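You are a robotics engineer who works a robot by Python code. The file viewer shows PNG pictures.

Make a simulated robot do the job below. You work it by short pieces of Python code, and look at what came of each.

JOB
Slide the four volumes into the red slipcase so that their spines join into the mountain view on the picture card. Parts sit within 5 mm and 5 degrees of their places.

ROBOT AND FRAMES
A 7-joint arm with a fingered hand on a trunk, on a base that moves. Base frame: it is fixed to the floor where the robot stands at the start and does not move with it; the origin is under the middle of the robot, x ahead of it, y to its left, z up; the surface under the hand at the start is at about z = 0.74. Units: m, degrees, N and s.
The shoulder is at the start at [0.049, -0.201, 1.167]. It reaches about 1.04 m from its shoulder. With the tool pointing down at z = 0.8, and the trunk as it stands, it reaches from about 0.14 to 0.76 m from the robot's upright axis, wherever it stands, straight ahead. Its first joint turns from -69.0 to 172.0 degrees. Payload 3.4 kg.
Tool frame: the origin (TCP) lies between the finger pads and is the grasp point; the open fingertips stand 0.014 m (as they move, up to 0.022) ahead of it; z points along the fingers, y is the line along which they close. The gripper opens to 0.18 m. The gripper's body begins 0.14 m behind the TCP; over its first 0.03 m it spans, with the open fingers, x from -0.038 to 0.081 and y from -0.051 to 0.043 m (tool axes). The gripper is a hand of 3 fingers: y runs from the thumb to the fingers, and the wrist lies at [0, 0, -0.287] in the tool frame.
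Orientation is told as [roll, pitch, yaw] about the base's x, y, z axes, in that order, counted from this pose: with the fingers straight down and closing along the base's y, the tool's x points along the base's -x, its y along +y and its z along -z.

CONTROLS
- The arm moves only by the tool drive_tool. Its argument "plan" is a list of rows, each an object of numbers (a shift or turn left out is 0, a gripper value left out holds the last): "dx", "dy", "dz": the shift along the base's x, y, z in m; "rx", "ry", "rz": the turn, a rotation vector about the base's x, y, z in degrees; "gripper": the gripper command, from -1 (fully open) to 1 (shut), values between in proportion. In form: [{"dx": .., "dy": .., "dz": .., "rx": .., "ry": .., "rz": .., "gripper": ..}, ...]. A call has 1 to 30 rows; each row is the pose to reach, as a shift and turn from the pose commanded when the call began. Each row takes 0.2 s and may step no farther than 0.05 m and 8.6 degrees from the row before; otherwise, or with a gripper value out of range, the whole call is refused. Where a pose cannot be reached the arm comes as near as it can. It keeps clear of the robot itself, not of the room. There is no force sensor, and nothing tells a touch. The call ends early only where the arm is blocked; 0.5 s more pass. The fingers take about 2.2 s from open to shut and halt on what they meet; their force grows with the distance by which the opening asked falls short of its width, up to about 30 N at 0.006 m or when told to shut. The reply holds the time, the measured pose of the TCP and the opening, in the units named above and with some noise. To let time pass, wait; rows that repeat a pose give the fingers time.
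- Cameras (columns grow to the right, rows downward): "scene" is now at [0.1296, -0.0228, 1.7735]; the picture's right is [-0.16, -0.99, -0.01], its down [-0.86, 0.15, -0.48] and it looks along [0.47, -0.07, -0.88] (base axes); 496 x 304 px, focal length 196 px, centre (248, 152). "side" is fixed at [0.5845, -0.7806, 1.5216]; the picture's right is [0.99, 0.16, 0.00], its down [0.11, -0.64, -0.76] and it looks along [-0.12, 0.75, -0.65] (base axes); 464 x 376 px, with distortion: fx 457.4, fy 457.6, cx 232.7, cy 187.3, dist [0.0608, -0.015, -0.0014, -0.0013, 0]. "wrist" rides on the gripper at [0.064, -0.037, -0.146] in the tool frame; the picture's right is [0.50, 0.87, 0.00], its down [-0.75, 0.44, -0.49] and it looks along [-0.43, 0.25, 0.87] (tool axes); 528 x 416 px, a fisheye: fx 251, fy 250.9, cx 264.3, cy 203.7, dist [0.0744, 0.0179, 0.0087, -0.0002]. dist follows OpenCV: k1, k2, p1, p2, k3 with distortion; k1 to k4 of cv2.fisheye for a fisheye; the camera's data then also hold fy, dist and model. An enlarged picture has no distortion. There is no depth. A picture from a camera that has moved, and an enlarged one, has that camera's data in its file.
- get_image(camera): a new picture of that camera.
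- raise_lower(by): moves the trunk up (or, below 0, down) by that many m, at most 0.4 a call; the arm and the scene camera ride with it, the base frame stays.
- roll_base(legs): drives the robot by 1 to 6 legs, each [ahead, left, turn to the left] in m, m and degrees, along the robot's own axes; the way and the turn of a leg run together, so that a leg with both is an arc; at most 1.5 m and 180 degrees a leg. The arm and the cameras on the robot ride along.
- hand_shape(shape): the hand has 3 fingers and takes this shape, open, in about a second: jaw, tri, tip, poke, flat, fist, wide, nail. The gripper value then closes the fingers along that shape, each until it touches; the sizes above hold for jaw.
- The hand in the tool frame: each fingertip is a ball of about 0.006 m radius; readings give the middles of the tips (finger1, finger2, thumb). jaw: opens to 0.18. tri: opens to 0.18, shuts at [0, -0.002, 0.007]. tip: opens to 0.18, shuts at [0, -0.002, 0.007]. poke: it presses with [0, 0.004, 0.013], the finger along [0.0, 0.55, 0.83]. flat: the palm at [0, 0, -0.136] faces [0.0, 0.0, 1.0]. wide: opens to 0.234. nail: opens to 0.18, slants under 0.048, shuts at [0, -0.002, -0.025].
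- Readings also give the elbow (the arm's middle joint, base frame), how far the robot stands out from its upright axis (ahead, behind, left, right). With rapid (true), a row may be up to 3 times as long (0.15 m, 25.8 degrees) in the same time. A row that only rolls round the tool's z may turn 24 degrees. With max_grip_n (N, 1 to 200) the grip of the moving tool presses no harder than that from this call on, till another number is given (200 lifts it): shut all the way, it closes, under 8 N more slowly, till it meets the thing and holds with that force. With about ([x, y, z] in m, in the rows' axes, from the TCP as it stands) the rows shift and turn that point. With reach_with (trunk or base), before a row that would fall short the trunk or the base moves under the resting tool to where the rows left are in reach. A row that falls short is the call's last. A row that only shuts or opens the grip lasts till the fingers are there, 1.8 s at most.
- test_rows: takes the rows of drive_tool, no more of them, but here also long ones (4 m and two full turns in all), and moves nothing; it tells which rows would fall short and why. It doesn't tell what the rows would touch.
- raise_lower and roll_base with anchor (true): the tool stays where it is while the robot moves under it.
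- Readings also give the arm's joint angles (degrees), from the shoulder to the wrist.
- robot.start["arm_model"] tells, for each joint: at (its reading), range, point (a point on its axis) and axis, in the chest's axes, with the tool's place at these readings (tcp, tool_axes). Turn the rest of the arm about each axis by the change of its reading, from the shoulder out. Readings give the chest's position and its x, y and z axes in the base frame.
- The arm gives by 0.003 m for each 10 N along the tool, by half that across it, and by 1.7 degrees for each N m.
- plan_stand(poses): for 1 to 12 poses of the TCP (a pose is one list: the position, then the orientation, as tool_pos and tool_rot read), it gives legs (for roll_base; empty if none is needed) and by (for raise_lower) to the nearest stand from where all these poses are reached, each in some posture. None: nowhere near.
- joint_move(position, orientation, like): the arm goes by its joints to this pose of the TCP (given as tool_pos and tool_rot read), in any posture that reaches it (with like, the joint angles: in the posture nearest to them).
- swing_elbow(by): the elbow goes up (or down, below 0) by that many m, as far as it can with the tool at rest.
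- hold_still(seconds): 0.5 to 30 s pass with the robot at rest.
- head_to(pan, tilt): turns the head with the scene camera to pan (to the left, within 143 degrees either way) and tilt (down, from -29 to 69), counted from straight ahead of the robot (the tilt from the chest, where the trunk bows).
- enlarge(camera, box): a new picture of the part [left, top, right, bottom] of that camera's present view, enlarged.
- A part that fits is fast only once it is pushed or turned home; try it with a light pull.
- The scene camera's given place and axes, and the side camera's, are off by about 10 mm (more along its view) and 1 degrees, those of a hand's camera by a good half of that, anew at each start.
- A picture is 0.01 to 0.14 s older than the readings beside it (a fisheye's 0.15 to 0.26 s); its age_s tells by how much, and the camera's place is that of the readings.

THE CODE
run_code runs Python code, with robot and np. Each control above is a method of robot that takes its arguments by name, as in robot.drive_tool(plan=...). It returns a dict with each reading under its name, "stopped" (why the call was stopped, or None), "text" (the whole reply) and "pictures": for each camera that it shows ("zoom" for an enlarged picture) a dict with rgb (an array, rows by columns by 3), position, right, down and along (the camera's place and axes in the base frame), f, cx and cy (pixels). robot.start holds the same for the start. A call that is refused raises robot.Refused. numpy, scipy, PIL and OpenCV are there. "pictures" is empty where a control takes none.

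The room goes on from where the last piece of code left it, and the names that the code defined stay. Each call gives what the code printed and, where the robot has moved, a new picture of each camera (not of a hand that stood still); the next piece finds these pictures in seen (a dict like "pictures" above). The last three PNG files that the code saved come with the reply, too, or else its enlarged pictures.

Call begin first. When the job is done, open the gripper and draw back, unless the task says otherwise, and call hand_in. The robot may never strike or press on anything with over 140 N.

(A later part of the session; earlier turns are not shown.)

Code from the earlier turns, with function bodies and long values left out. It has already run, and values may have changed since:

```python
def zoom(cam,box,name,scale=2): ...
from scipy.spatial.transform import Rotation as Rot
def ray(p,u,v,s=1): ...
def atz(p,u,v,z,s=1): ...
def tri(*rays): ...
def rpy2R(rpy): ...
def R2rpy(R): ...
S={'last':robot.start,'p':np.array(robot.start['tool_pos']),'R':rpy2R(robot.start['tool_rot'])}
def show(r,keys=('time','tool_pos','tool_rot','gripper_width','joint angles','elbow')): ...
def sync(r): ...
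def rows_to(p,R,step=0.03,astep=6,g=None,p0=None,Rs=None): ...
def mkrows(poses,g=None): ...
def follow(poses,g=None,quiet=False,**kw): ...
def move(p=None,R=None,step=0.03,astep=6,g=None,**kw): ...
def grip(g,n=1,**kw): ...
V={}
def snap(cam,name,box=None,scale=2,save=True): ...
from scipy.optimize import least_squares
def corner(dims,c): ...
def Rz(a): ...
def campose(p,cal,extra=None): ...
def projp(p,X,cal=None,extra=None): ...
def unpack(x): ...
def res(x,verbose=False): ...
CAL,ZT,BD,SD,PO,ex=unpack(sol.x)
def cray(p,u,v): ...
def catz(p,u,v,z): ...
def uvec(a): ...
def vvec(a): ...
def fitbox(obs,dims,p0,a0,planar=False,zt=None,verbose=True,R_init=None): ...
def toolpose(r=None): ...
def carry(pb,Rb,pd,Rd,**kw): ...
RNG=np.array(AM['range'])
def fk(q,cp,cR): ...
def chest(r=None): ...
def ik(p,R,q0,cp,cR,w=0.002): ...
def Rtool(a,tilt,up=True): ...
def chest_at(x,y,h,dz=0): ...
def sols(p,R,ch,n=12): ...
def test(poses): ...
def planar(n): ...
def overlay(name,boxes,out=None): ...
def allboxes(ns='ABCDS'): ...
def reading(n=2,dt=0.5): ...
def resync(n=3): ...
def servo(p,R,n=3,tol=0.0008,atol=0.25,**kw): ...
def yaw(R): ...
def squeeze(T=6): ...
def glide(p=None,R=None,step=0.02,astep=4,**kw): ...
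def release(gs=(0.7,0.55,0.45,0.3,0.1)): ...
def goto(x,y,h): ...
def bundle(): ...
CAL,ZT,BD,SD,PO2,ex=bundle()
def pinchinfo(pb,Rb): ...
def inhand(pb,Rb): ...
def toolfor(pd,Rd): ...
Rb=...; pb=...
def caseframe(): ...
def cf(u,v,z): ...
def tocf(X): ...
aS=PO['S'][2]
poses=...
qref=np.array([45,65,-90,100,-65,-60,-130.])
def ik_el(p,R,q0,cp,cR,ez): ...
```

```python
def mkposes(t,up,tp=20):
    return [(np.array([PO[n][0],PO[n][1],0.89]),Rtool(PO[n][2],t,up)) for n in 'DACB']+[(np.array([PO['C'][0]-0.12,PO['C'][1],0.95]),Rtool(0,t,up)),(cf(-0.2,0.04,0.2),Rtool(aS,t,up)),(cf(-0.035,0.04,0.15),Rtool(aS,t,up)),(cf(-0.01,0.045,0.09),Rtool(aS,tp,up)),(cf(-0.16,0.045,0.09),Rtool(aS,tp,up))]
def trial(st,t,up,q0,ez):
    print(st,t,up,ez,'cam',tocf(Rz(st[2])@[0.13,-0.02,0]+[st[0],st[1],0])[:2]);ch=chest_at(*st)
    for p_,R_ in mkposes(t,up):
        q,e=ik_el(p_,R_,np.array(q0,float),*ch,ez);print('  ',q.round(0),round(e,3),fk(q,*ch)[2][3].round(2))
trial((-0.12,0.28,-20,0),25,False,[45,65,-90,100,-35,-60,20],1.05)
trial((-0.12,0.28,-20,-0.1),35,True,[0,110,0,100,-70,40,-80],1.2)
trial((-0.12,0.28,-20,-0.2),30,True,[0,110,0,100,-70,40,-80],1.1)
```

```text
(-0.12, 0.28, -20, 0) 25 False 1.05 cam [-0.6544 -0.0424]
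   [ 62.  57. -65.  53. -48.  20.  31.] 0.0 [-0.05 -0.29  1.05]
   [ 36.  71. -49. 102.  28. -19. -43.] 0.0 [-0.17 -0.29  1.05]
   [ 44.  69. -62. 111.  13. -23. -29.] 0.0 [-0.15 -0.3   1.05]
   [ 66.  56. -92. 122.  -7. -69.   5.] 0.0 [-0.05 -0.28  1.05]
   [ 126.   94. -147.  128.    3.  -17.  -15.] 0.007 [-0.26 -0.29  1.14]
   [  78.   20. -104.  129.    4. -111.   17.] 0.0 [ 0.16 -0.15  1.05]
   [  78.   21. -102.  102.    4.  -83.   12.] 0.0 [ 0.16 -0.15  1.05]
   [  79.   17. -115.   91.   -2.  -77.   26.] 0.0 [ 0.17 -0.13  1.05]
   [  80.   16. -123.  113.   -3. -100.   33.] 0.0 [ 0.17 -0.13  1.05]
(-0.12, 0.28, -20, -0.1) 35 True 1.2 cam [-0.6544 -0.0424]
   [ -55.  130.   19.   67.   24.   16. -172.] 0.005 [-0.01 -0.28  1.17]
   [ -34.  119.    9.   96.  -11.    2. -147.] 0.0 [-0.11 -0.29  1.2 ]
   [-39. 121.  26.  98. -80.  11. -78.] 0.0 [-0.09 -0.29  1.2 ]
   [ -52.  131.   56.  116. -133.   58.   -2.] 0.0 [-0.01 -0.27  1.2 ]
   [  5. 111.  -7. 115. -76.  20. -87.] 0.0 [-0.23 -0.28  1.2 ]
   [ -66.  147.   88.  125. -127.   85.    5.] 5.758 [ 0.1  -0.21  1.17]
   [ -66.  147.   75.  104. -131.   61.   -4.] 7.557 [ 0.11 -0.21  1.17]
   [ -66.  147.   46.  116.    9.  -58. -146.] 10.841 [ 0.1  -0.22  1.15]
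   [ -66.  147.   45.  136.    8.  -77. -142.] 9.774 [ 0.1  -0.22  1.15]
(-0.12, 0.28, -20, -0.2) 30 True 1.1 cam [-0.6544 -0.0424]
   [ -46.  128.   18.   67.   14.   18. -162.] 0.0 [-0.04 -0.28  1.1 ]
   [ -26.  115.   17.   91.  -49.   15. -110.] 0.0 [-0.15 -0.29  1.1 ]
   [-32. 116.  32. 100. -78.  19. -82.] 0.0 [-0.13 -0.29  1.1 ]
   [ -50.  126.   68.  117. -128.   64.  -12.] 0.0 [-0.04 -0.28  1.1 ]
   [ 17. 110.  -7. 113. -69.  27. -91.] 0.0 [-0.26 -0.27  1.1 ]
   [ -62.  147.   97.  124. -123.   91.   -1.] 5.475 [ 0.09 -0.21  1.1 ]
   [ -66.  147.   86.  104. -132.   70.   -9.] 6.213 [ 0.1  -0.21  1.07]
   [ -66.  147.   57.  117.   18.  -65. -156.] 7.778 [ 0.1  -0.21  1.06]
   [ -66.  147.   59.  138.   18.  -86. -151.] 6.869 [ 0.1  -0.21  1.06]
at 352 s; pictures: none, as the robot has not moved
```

```python
trial((-0.17,0.27,-17,0),25,False,[45,65,-90,100,-35,-60,20],1.05)
r=glide([0.24,-0.36,1.06],Rtool(-8,15,True),step=0.025)
Rm=Rot.from_rotvec(S['R'][:,2]*90,degrees=True).as_matrix()@S['R']
r=glide(R=Rm,astep=8);r=glide(R=Rtool(-8,15,False),astep=8)
print(S['last']['stands out'])
```

```text
(-0.17, 0.27, -17, 0) 25 False 1.05 cam [-0.6957 -0.0648]
   [ 64.  54. -66.  47. -48.  20.  31.] 0.0 [-0.05 -0.29  1.05]
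   [ 43.  69. -55.  98.  25. -19. -39.] 0.0 [-0.17 -0.31  1.05]
   [ 50.  67. -66. 106.  12. -23. -26.] 0.0 [-0.15 -0.31  1.05]
   [ 68.  54. -92. 117.  -4. -68.   6.] 0.0 [-0.05 -0.28  1.05]
   [ -4.  73.  -6. 129.  27. -32. -45.] 0.0 [-0.27 -0.29  1.05]
   [  78.   20. -101.  122.    5. -107.   14.] 0.0 [ 0.13 -0.14  1.05]
   [  78.   19. -100.   94.    5.  -79.   11.] 0.0 [ 0.13 -0.14  1.05]
   [  79.   15. -113.   82.    0.  -73.   25.] 0.0 [ 0.15 -0.11  1.05]
   [  80.   16. -120.  107.   -1.  -96.   31.] 0.0 [ 0.14 -0.12  1.05]
!! short 0.09761034781210448 time: 353.8
tool_pos: [0.2652, -0.3595, 0.9657]
tool_rot: [0.9, 83.7, 173.2]
gripper_width: 0.0807
shape: jaw
fingertips: [[0.0411, 0.0231, 0.0072], [-0.0405, 0.0236, 0.0067], [0.0003, -0.0465, 0.007]]
joint angles: [35.2, 65.3, -85.6, 144.3, -50.7, -79.4, -173.2]
elbow: [-0.149, -0.6529, 1.0119]
out of reach, approached as far as the arm can: row 8 (row 8: joint 4, 7 at its end (1 is at the shoulder); short by 0.013 m and 1.0 degrees)
joints allow a turn about the tool's z of: [360.0, 0.0]
trunk travel left (down, up): [-0.282, 0.26]
robot x, y, heading: [-0.1995, -0.0957, -9.7]
stands out: [0.524, 0.271, 0.27, 0.61]
chest position: [-0.1726, -0.1051, 1.1749]
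chest axes: [[0.9813, -0.1692, -0.0916], [0.1703, 0.9854, 0.0047], [0.0894, -0.0202, 0.9958]]
head pan, tilt: [-9.5, 61.2]
Traceback (most recent call last):
  File "code50", line 3, in <module>
    r=glide([0.24,-0.36,1.06],Rtool(-8,15,True),step=0.025)
  File "code33", line 11, in glide
    return follow([(S['p']+d*t,Rot.from_rotvec(rv*t,degrees=True).as_matrix()@S['R']) for t in ts],**kw)
  File "code4", line 36, in follow
    print('!! short',err,r['text']); sync(r); raise RuntimeError('short')
                                              ^^^^^^^^^^^^^^^^^^^^^^^^^^^
RuntimeError: short
at 354 s; pictures: scene, wrist, side
```

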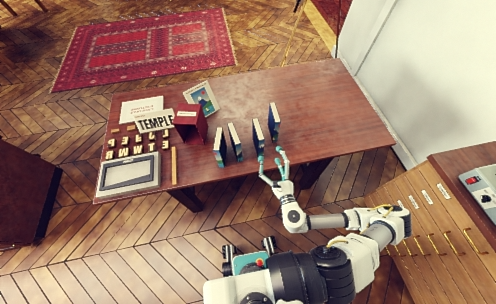

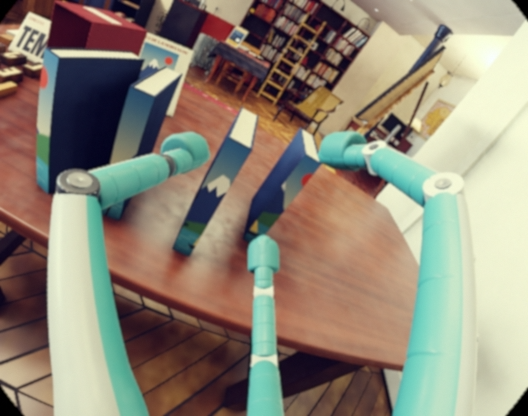

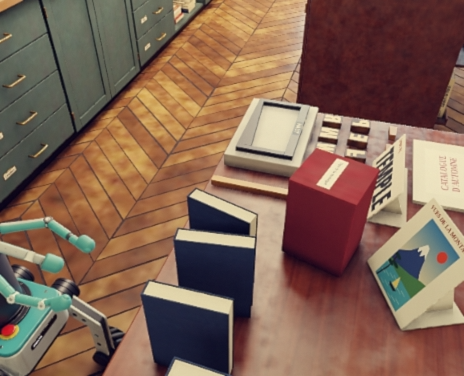

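```python
resync()
Rm=Rot.from_rotvec(S['R'][:,2]*90,degrees=True).as_matrix()@S['R']
r=glide(S['p']+[0.005,0,-0.01],Rm,astep=8);r=glide(R=Rtool(-8,5,False),astep=8)
goto(-0.17,0.27,-17)
r=robot.head_to(pan=-10,tilt=48);robot.hold_still(seconds=1);resync()
p=snap('scene','a',[190,95,340,215]);overlay('a',allboxes())
```

```text
time: 359.2 | tool_pos: [0.2706, -0.357, 0.9547] | tool_rot: [-83.7, 0.3, 82.0] | gripper_width: 0.0807 | joint angles: [19.6, 60.9, -68.7, 142.2, -51.7, -73.9, -88.9] | elbow: [-0.1815, -0.6274, 0.9692] | stopped: None
time: 363.1 | tool_pos: [0.2705, -0.3567, 0.9542] | tool_rot: [-1.2, -84.9, -6.6] | gripper_width: 0.0807 | joint angles: [3.7, 53.9, -51.6, 140.7, -54.3, -65.4, -5.6] | elbow: [-0.2275, -0.594, 0.929] | stopped: None
None [-0.1674, 0.2786, -17.2]
time: 369.7 | tool_pos: [0.2632, -0.0416, 0.9554] | tool_rot: [-0.9, -84.8, -14.4] | gripper_width: 0.0808 | joint angles: [3.7, 53.9, -51.6, 140.8, -54.3, -65.4, -5.6] | elbow: [-0.258, -0.2193, 0.9258] | stopped: None
[-0.1718, 0.2751, -17.2]
at 373 s; pictures: scene, wrist, side, a.png
```

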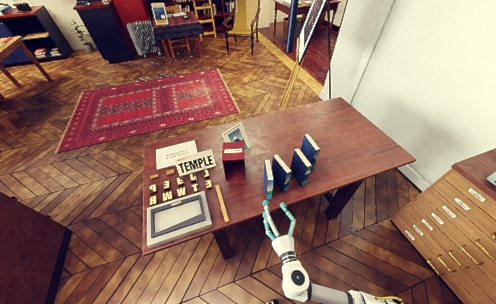

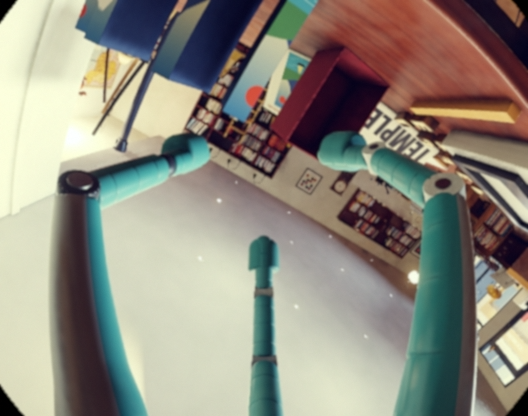

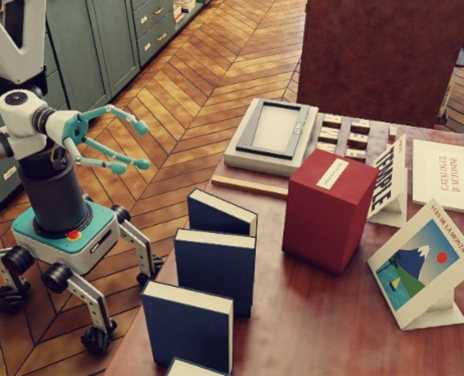

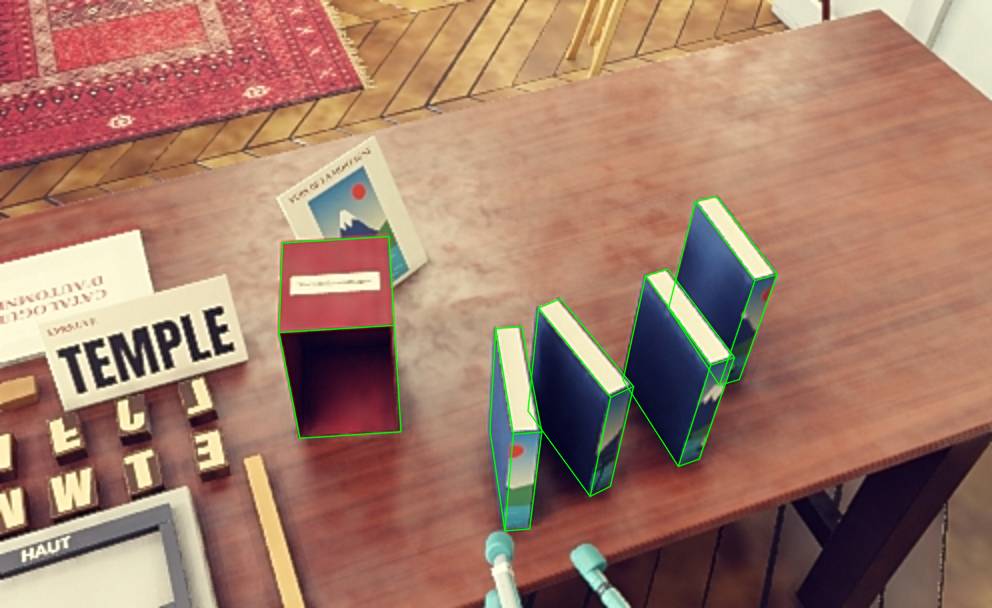

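```python
Rc_=Rtool(aS,25,False)
test([(cf(-0.2,0.03,0.17),Rc_),(cf(-0.09,0.037,0.11),Rc_)])
r=glide(cf(-0.2,0.03,0.17),Rc_,step=0.025)
r=grip(-1)
r=servo(cf(-0.09,0.037,0.11),Rc_,step=0.02)
p=snap('wrist','m0');overlay('m0',allboxes('S'))
def boxaround(cam,X,m=10):
    r=robot.get_image(camera=cam);p=dict(r['pictures'][cam]);p['cam']=cam;p['s']=1
    uv=projp(p,np.array(X));h,w=p['rgb'].shape[:2]
    return [max(0,uv[:,0].min()-m),max(0,uv[:,1].min()-m),min(w,uv[:,0].max()+m),min(h,uv[:,1].max()+m)]
p=snap('wrist','m1',boxaround('wrist',[cf(0,v,z) for v in(-.064,.064) for z in (0,.207)]))
p=snap('wrist','m2',boxaround('wrist',[cf(0,v,0) for v in(-.064,.064)],15))
```

```text
every row is in reach
fingertips at the last pose, as now bent (base frame): [[0.544, 0.088, 0.811], [0.575, 0.075, 0.884], [0.532, 0.017, 0.848]]
time: 376.7 | tool_pos: [0.4425, 0.1007, 0.911] | tool_rot: [0.1, -64.9, -23.8] | gripper_width: 0.0808 | joint angles: [31.5, 7.2, -59.0, 113.4, -32.4, -91.4, -30.9] | elbow: [-0.0124, -0.0024, 0.8374] | stopped: None
grip 0.1793 [[0.0841, 0.0478, 0.0068], [-0.0836, 0.0483, 0.0075], [0.0004, -0.0963, 0.0067]] None
time: 381.0 | tool_pos: [0.5443, 0.0631, 0.8508] | tool_rot: [0.2, -64.9, -23.9] | gripper_width: 0.1793 | joint angles: [37.0, 7.5, -55.9, 93.0, -27.7, -74.8, -24.2] | elbow: [0.0202, -0.0142, 0.8575] | stopped: None
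at 381 s; pictures: scene, wrist, side, m0.png, m1.png, m2.png
```

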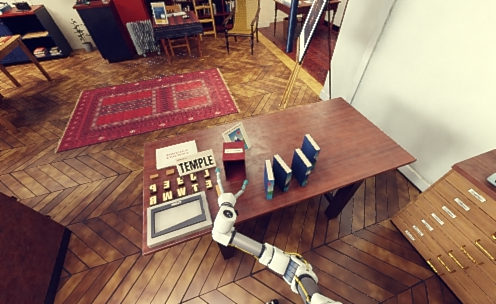

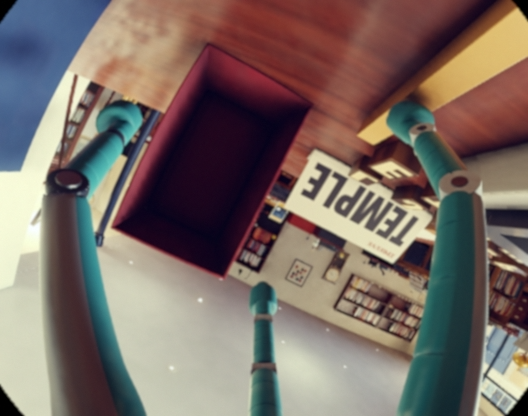

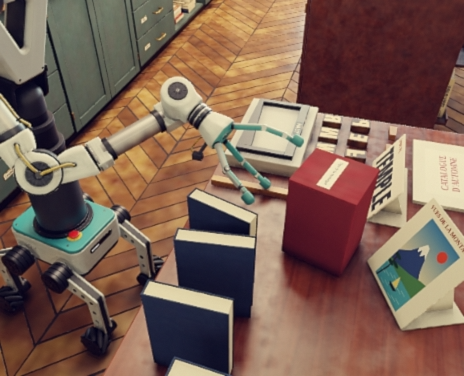

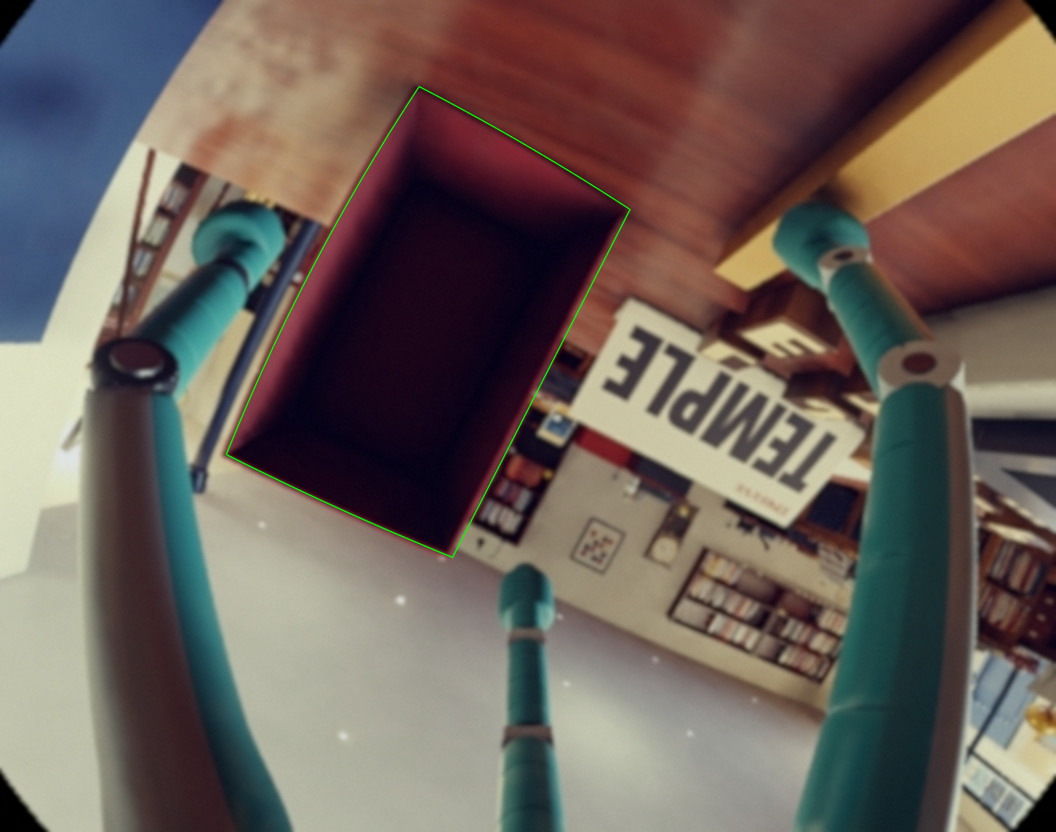

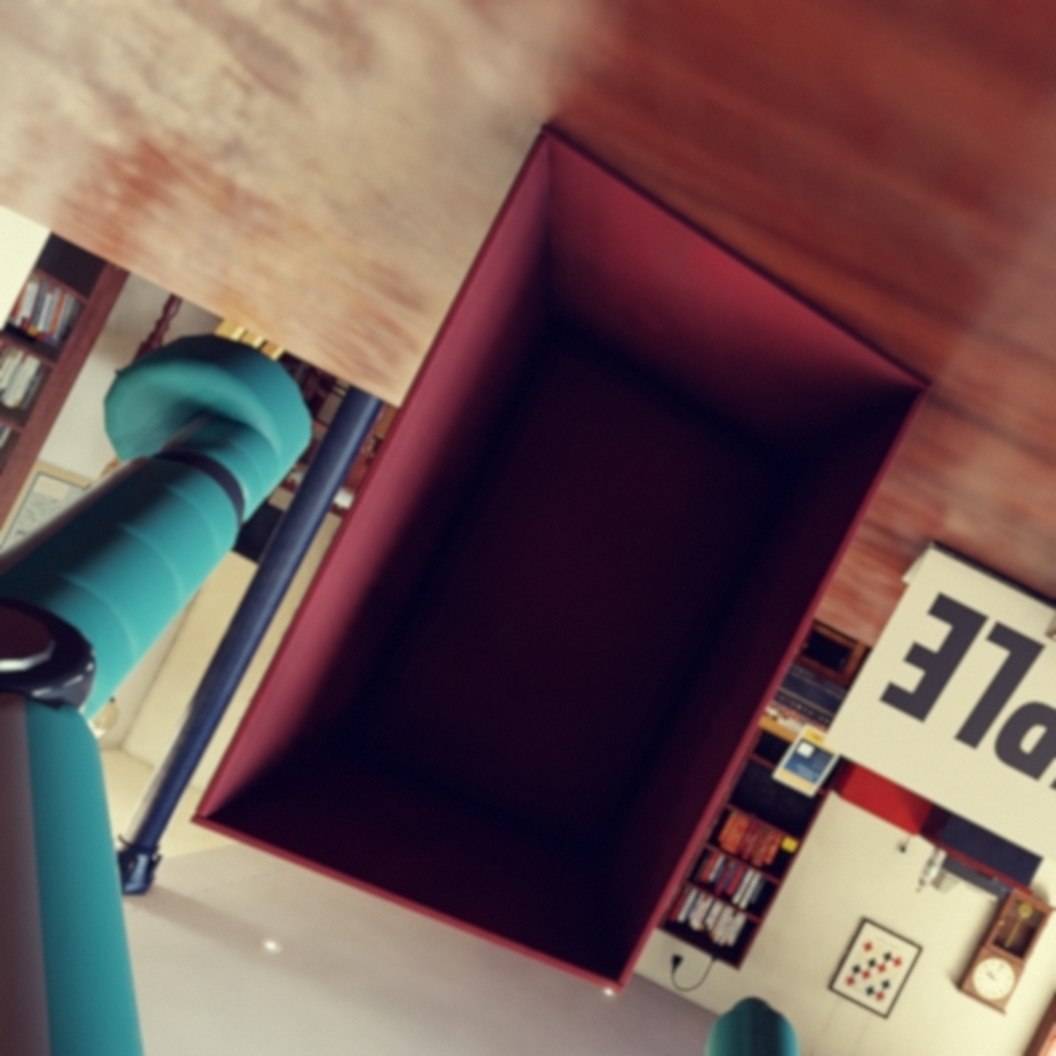

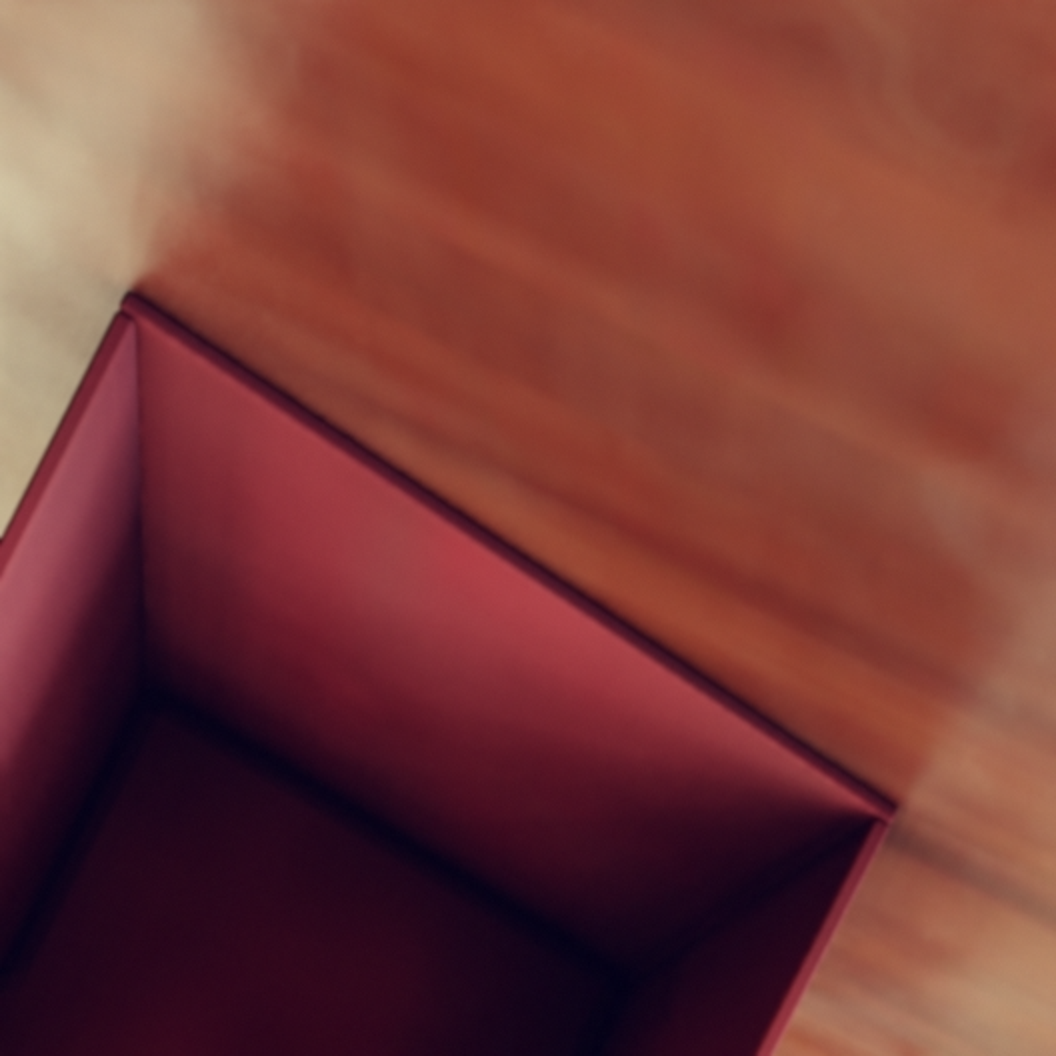

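```python
def onplane(name,uv,P,N):
    o,d=cray(V[name],*uv);return o+d*((P-o)@N)/(d@N)
def mouth(name,uv,u=0):
    F,U,W,a=caseframe();return tocf(onplane(name,uv,F+u*U,U))
pS,RS=fitbox({'m1':dict(nrb=(545,121),nlb=(932,385),nrt=(190,821),nlt=(622,996)),'m2':dict(nrb=(130,289),nlb=(901,807))},SD,[*PO['S'][:2],ZT],aS,planar=True)
for nm,pts in (('m1',[(545,121),(932,385),(190,821),(622,996),(549,137),(917,389),(208,816),(616,981)]),('m2',[(130,289),(901,807),(134,319),(874,819)])):
    for uv in pts: print(nm,uv,mouth(nm,uv)*1000)
print(PO['S'])
```

```text
pos(bottom centre) [ 0.6735 -0.0355  0.7409] rpy [  0.     0.   -23.68] rms 3.77 max 8.0
m1 (545, 121) [ -0.     -64.7204  -0.3691]
m1 (932, 385) [ 0.     63.1982  0.7108]
m1 (190, 821) [  0.     -64.9139 209.3306]
m1 (622, 996) [  0.      63.5996 210.1943]
m1 (549, 137) [ -0.     -62.1156   2.601 ]
m1 (917, 389) [ 0.     59.5731  4.2748]
m1 (208, 816) [ -0.     -61.5638 206.272 ]
m1 (616, 981) [ -0.      59.7642 206.59  ]
m2 (130, 289) [  0.     -64.6193  -0.1738]
m2 (901, 807) [-0.     63.4581 -0.0814]
m2 (134, 319) [  0.     -62.537    2.8982]
m2 (874, 819) [-0.     60.5088  3.7742]
[  0.6748  -0.0352 -23.6992]
at 381 s; pictures: none, as the robot has not moved
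```

```python
PO['S']=np.array([pS[0],pS[1],yaw(RS)]);aS=PO['S'][2]
r=grip(0.25)
r=glide(cf(-0.14,0.03,0.2),step=0.025)
r=robot.swing_elbow(by=0.17);print(r['text']);robot.hold_still(seconds=1);resync()
TILT=25
def grasppose(n,h=0.15):
    a=PO[n][2];R=Rtool(a,TILT,False)
    return np.array([PO[n][0],PO[n][1],ZT+h])-0.0055*R[:,2]+0.009*vvec(a),R
gC,RC=grasppose('C')
way=[(cf(-0.14,0.0,0.33),Rc_),(gC+[-0.05,0,0.17],RC),(gC-0.115*uvec(0)+[0,0,0.03],RC),(gC,RC),(gC+[0,0,0.23],RC),(cf(-0.12,0.04,0.38),Rc_),(cf(-0.12,0.04,0.16),Rc_)]
test(way)
```

```text
grip 0.0664 [[0.0337, 0.0203, 0.0073], [-0.0353, 0.0199, 0.0074], [0.0003, -0.0401, 0.0081]] None
time: 385.3 | tool_pos: [0.4956, 0.0761, 0.9423] | tool_rot: [0.2, -64.9, -23.9] | gripper_width: 0.0664 | joint angles: [38.4, 6.5, -55.0, 108.1, -25.6, -89.3, -32.7] | elbow: [0.0281, -0.0103, 0.8654] | stopped: None
time: 387.0
tool_pos: [0.4954, 0.0758, 0.9423]
tool_rot: [0.1, -65.0, -23.9]
gripper_width: 0.0665
shape: jaw
fingertips: [[0.0337, 0.0203, 0.0073], [-0.0353, 0.0199, 0.0074], [0.0003, -0.0401, 0.0081]]
joint angles: [72.3, 23.1, -93.2, 113.3, 1.2, -96.3, 5.7]
elbow: [0.1055, -0.1458, 1.0326]
trunk travel left (down, up): [-0.283, 0.259]
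robot x, y, heading: [-0.1718, 0.2752, -17.2]
stands out: [0.728, 0.284, 0.268, 0.387]
chest position: [-0.142, 0.2646, 1.177]
chest axes: [[0.952, -0.2923, -0.0909], [0.2937, 0.9559, 0.0026], [0.0862, -0.0292, 0.9959]]
head pan, tilt: [-10.0, 48.0]
every row is in reach
fingertips at the last pose, as now bent (base frame): [[0.517, 0.099, 0.865], [0.543, 0.087, 0.928], [0.507, 0.038, 0.896]]
at 390 s; pictures: scene, wrist, side
```

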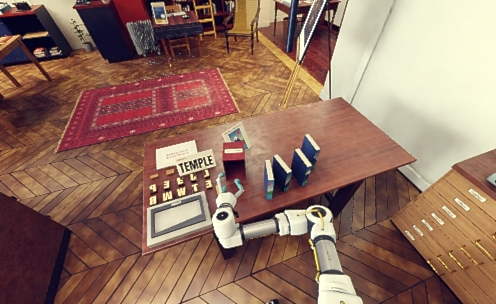

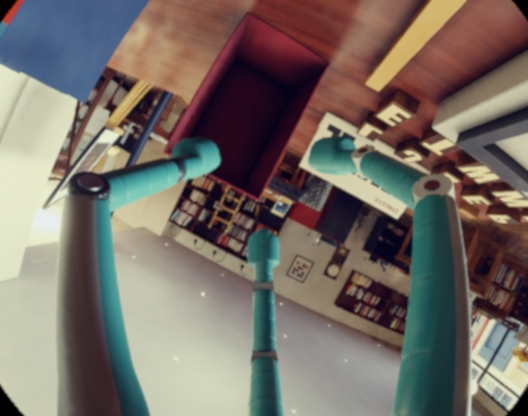

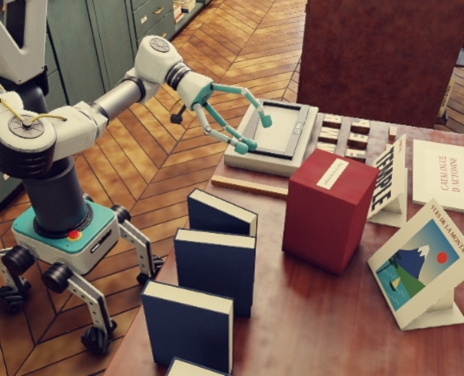

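```python
r=glide(*way[0],step=0.03)
r=glide(*way[1],step=0.03)
r=glide(gC-0.12*uvec(0)+[0,0,0.12],RC,step=0.03)
r=servo(gC-0.115*uvec(0),RC,step=0.02)
p=snap('wrist','a');overlay('a',allboxes())
p=snap('scene','b',[240,125,330,215]);overlay('b',allboxes())
```

```text
time: 391.4 | tool_pos: [0.4826, 0.0473, 1.0698] | tool_rot: [0.2, -65.1, -23.9] | gripper_width: 0.0665 | joint angles: [81.8, 26.5, -83.3, 122.3, 14.2, -103.0, -1.7] | elbow: [0.1075, -0.1672, 1.0974] | stopped: None
time: 395.0 | tool_pos: [0.4148, -0.2272, 1.0618] | tool_rot: [-0.2, -65.0, 0.3] | gripper_width: 0.0665 | joint angles: [75.2, 79.3, -74.2, 124.1, 39.4, -35.4, -38.6] | elbow: [-0.2004, -0.3133, 1.1496] | stopped: None
time: 396.6 | tool_pos: [0.342, -0.2281, 1.0129] | tool_rot: [-0.2, -65.0, 0.3] | gripper_width: 0.0665 | joint angles: [65.3, 90.5, -77.2, 130.1, 20.7, -25.5, -24.1] | elbow: [-0.2698, -0.3051, 1.1692] | stopped: None
time: 404.4 | tool_pos: [0.3489, -0.227, 0.8937] | tool_rot: [0.1, -65.0, 0.2] | gripper_width: 0.0665 | joint angles: [51.3, 84.1, -79.3, 115.9, -22.6, -17.2, 10.9] | elbow: [-0.2422, -0.3088, 1.1289] | stopped: None
at 404 s; pictures: scene, wrist, side, a.png, b.png
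```

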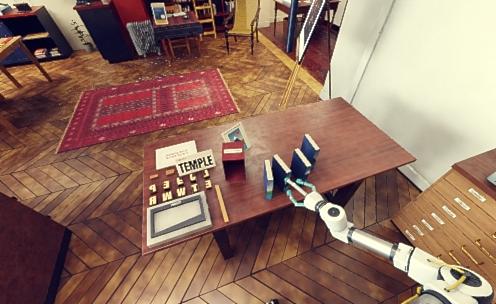

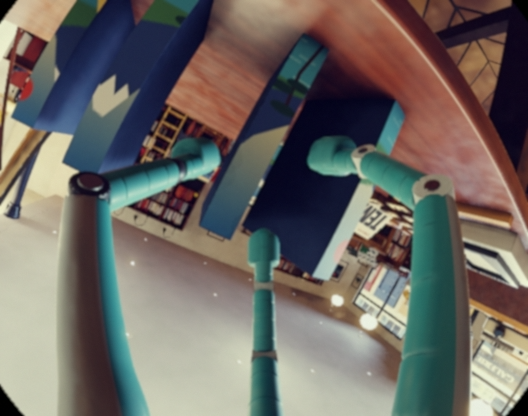

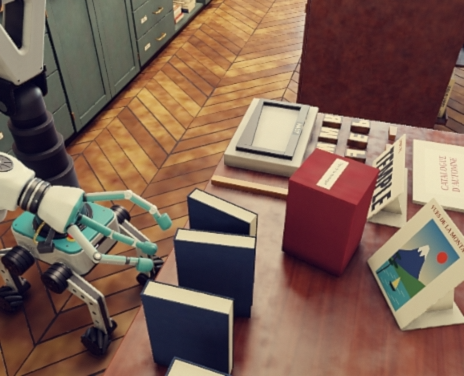

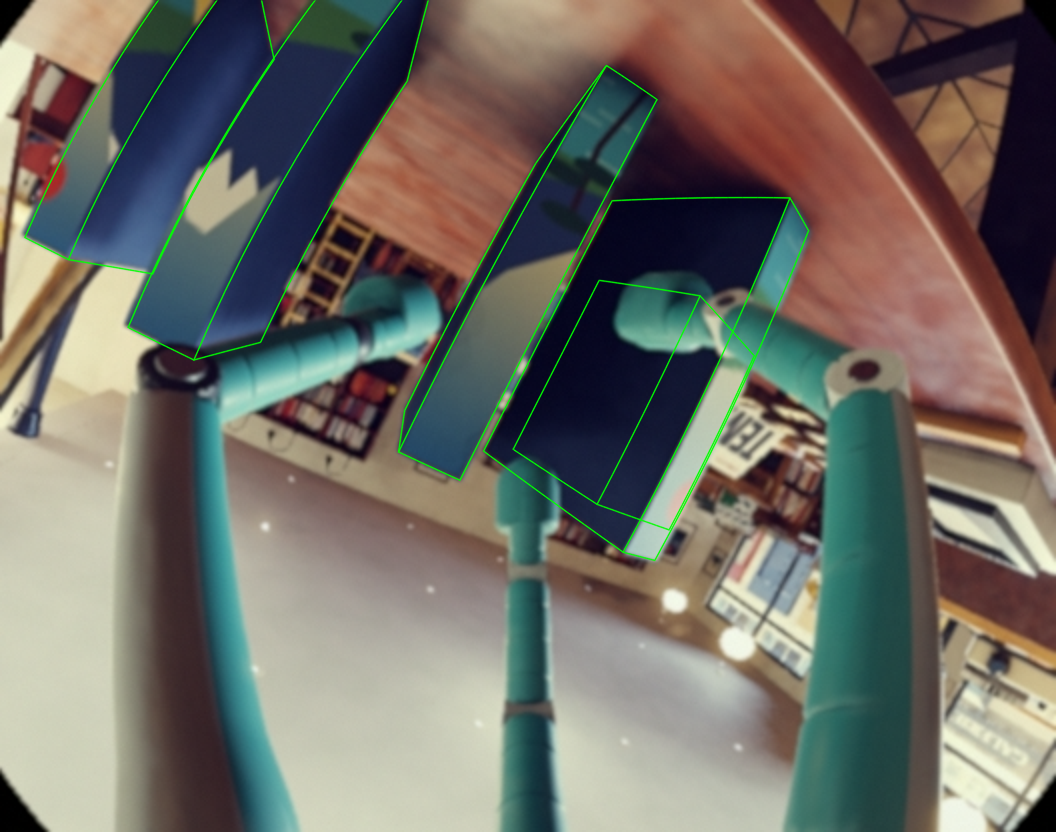

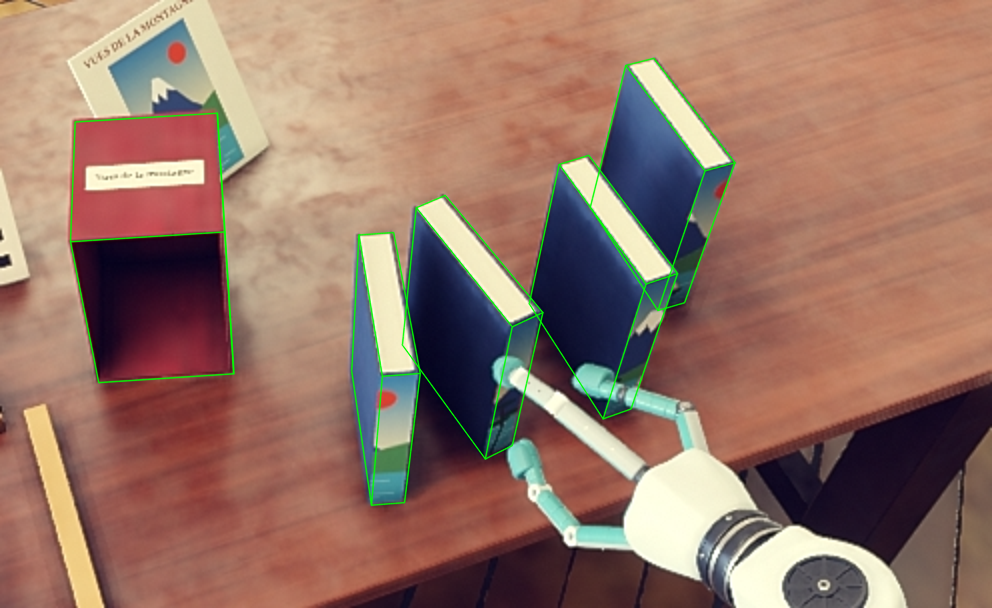

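```python
r=grip(0.2)
r=glide(gC+0.001*vvec(0),RC,step=0.01)
r=servo(gC,RC)
p=snap('wrist','a');overlay('a',allboxes('CA'))
squeeze(6)
r=move(S['p']+[0,0,0.015],step=0.003);print(r['fingertips'])
r=robot.hold_still(seconds=4);show(r);print(r['fingertips'])
p=snap('wrist','b')
p=snap('scene','c',[240,125,330,215])
```

```text
grip 0.0714 [[0.0364, 0.021, 0.0074], [-0.0356, 0.0206, 0.0073], [-0.0001, -0.0429, 0.0079]] None
time: 409.9 | tool_pos: [0.4629, -0.2247, 0.8934] | tool_rot: [0.2, -65.0, 0.0] | gripper_width: 0.0715 | joint angles: [69.8, 68.7, -92.1, 103.5, -4.2, -19.3, -3.4] | elbow: [-0.1351, -0.3062, 1.1008] | stopped: None
time: 415.2 | tool_pos: [0.4632, -0.226, 0.8923] | tool_rot: [0.2, -65.0, 0.0] | gripper_width: 0.0715 | joint angles: [69.7, 68.8, -92.0, 103.5, -4.1, -19.1, -3.5] | elbow: [-0.1414, -0.3044, 1.1019] | stopped: None
grip 0.0493 [[0.0268, 0.016, 0.0076], [-0.0268, 0.0161, 0.0065], [0.0, -0.0314, 0.0077]] None
grip 0.036 [[0.0169, 0.0096, 0.0064], [-0.0167, 0.0104, 0.0077], [0.0, -0.0314, 0.0077]] None
0.0345 [[0.0034, 0.0062, 0.0029], [-0.0046, 0.006, 0.0041], [-0.0004, -0.0299, 0.006]]
0.0348 [[0.0046, 0.0049, 0.0033], [-0.0048, 0.0057, 0.0033], [-0.0002, -0.0315, 0.0054]]
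0.0349 [[0.0046, 0.0049, 0.0033], [-0.0048, 0.0057, 0.0033], [-0.0002, -0.0315, 0.0054]]
time: 425.4 | tool_pos: [0.4647, -0.2272, 0.9075] | tool_rot: [0.6, -64.8, -0.2] | gripper_width: 0.0348 | joint angles: [73.1, 69.6, -94.1, 105.2, -0.3, -19.9, -5.9] | elbow: [-0.142, -0.3102, 1.1089] | stopped: None
[[0.005, 0.0038, 0.0039], [-0.0035, 0.0046, 0.0048], [0.0008, -0.0323, 0.0064]]
time: 429.4 | tool_pos: [0.4646, -0.2269, 0.9074] | tool_rot: [0.5, -64.9, -0.3] | gripper_width: 0.0342 | joint angles: [73.1, 69.6, -94.0, 105.2, -0.3, -19.9, -5.9] | elbow: [-0.142, -0.3102, 1.1089] | stopped: None
[[0.005, 0.0038, 0.0039], [-0.0035, 0.0046, 0.0048], [0.0008, -0.0323, 0.0064]]
at 429 s; pictures: scene, wrist, side, a.png, b.png, c.png
```

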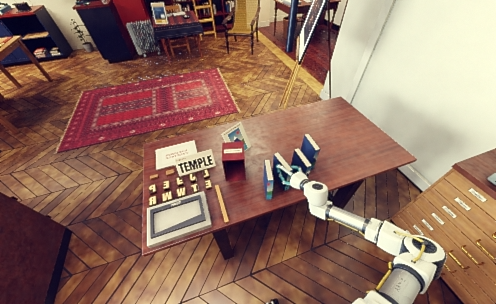

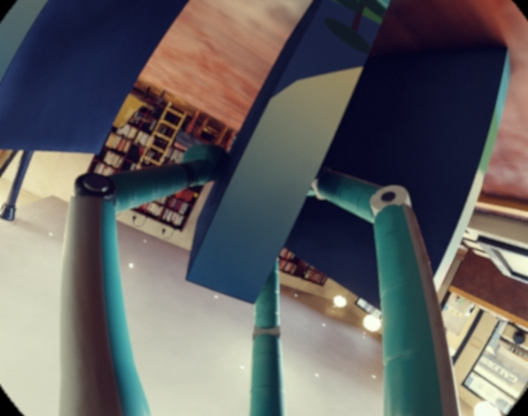

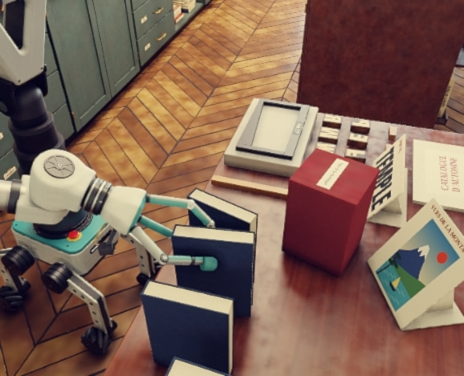

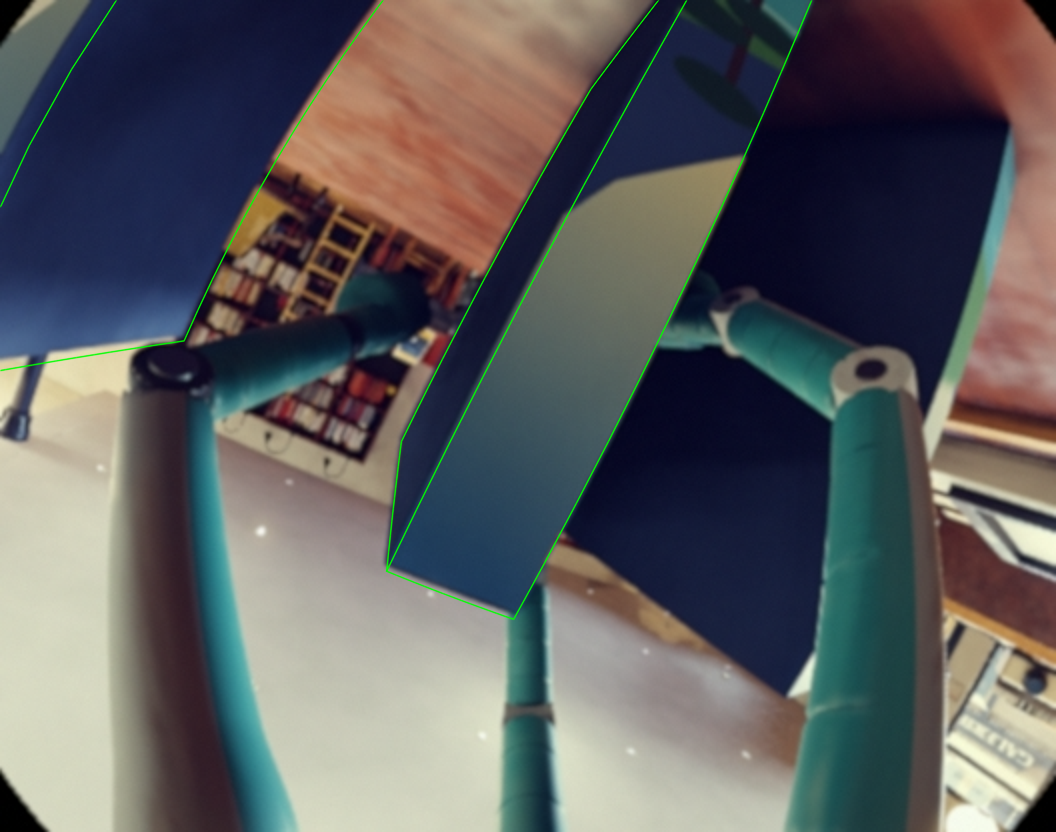

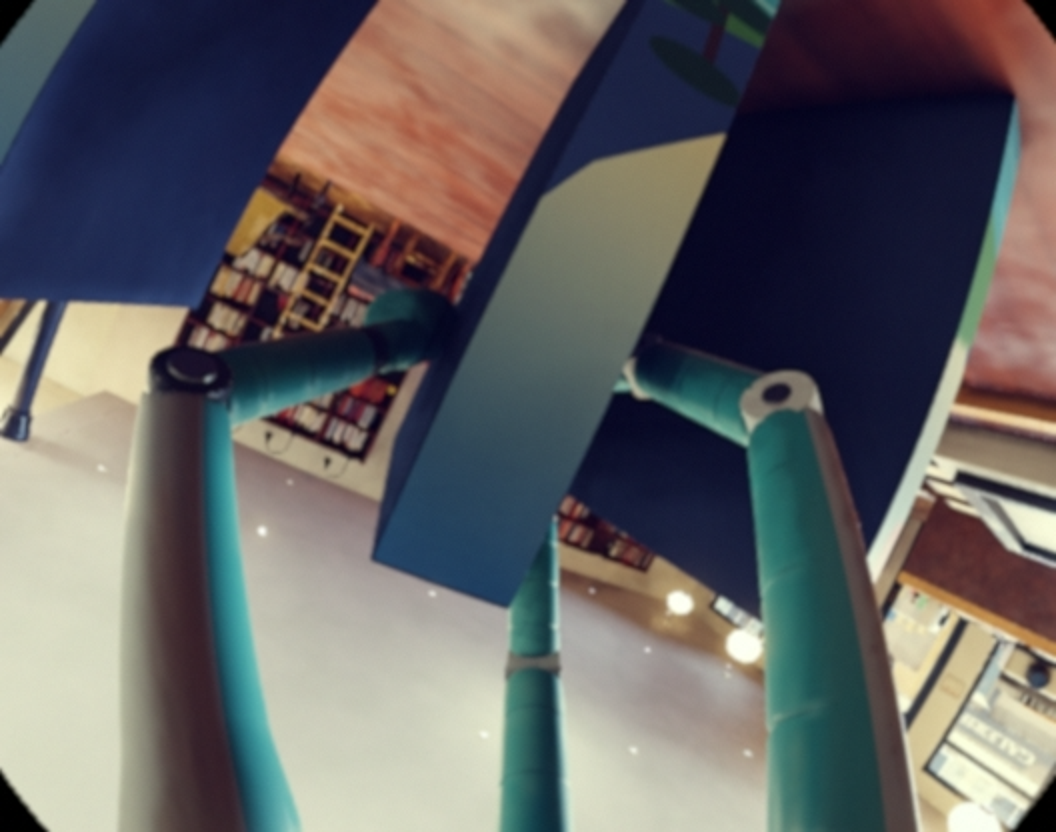

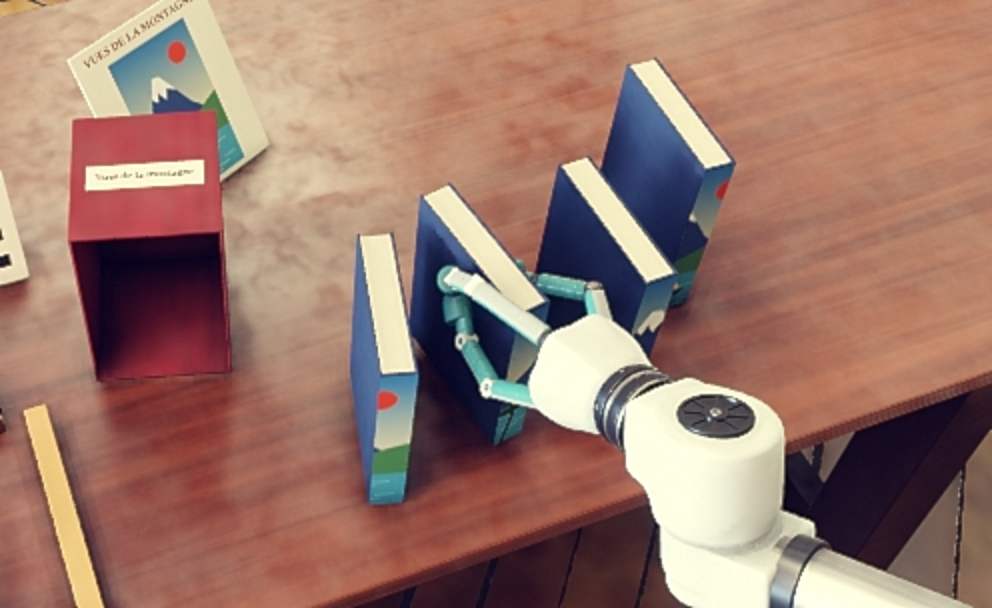

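```python
r=glide([S['p'][0],S['p'][1],1.125],step=0.02);print(r['fingertips'])
r=glide(cf(-0.115,0.05,0.384),Rc_,step=0.022);print(r['fingertips'])
r=glide(cf(-0.115,0.05,0.18),Rc_,step=0.018);print(r['fingertips'])
r=robot.hold_still(seconds=3);resync();print(S['last']['fingertips'])
p=snap('wrist','a')
p=snap('scene','b',[205,135,265,200])
p=snap('side','c',[190,120,350,280])
```

```text
time: 433.5 | tool_pos: [0.4638, -0.2277, 1.1241] | tool_rot: [0.5, -64.9, -0.3] | gripper_width: 0.0344 | joint angles: [110.7, 72.1, -104.4, 116.7, 49.2, -34.8, -38.4] | elbow: [-0.1523, -0.3118, 1.2115] | stopped: None
[[0.005, 0.0038, 0.0039], [-0.004, 0.0054, 0.0038], [0.0008, -0.0323, 0.0064]]
time: 438.5 | tool_pos: [0.5255, 0.086, 1.1243] | tool_rot: [-0.2, -64.8, -23.4] | gripper_width: 0.0345 | joint angles: [108.8, 21.0, -100.9, 115.3, 35.2, -93.4, 13.2] | elbow: [0.1307, -0.1364, 1.2516] | stopped: None
[[0.005, 0.005, 0.004], [-0.004, 0.0054, 0.0038], [0.0008, -0.0323, 0.0064]]
time: 442.5 | tool_pos: [0.525, 0.0844, 0.9213] | tool_rot: [-0.2, -64.8, -23.4] | gripper_width: 0.0345 | joint angles: [92.2, 18.8, -114.9, 109.6, 14.7, -89.2, 25.2] | elbow: [0.1458, -0.1328, 1.1389] | stopped: None
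[[0.005, 0.005, 0.004], [-0.004, 0.0054, 0.0038], [0.0008, -0.0323, 0.0064]]
[[0.005, 0.005, 0.004], [-0.004, 0.0054, 0.0038], [0.0008, -0.0323, 0.0064]]
at 447 s; pictures: scene, wrist, side, a.png, b.png, c.png
```

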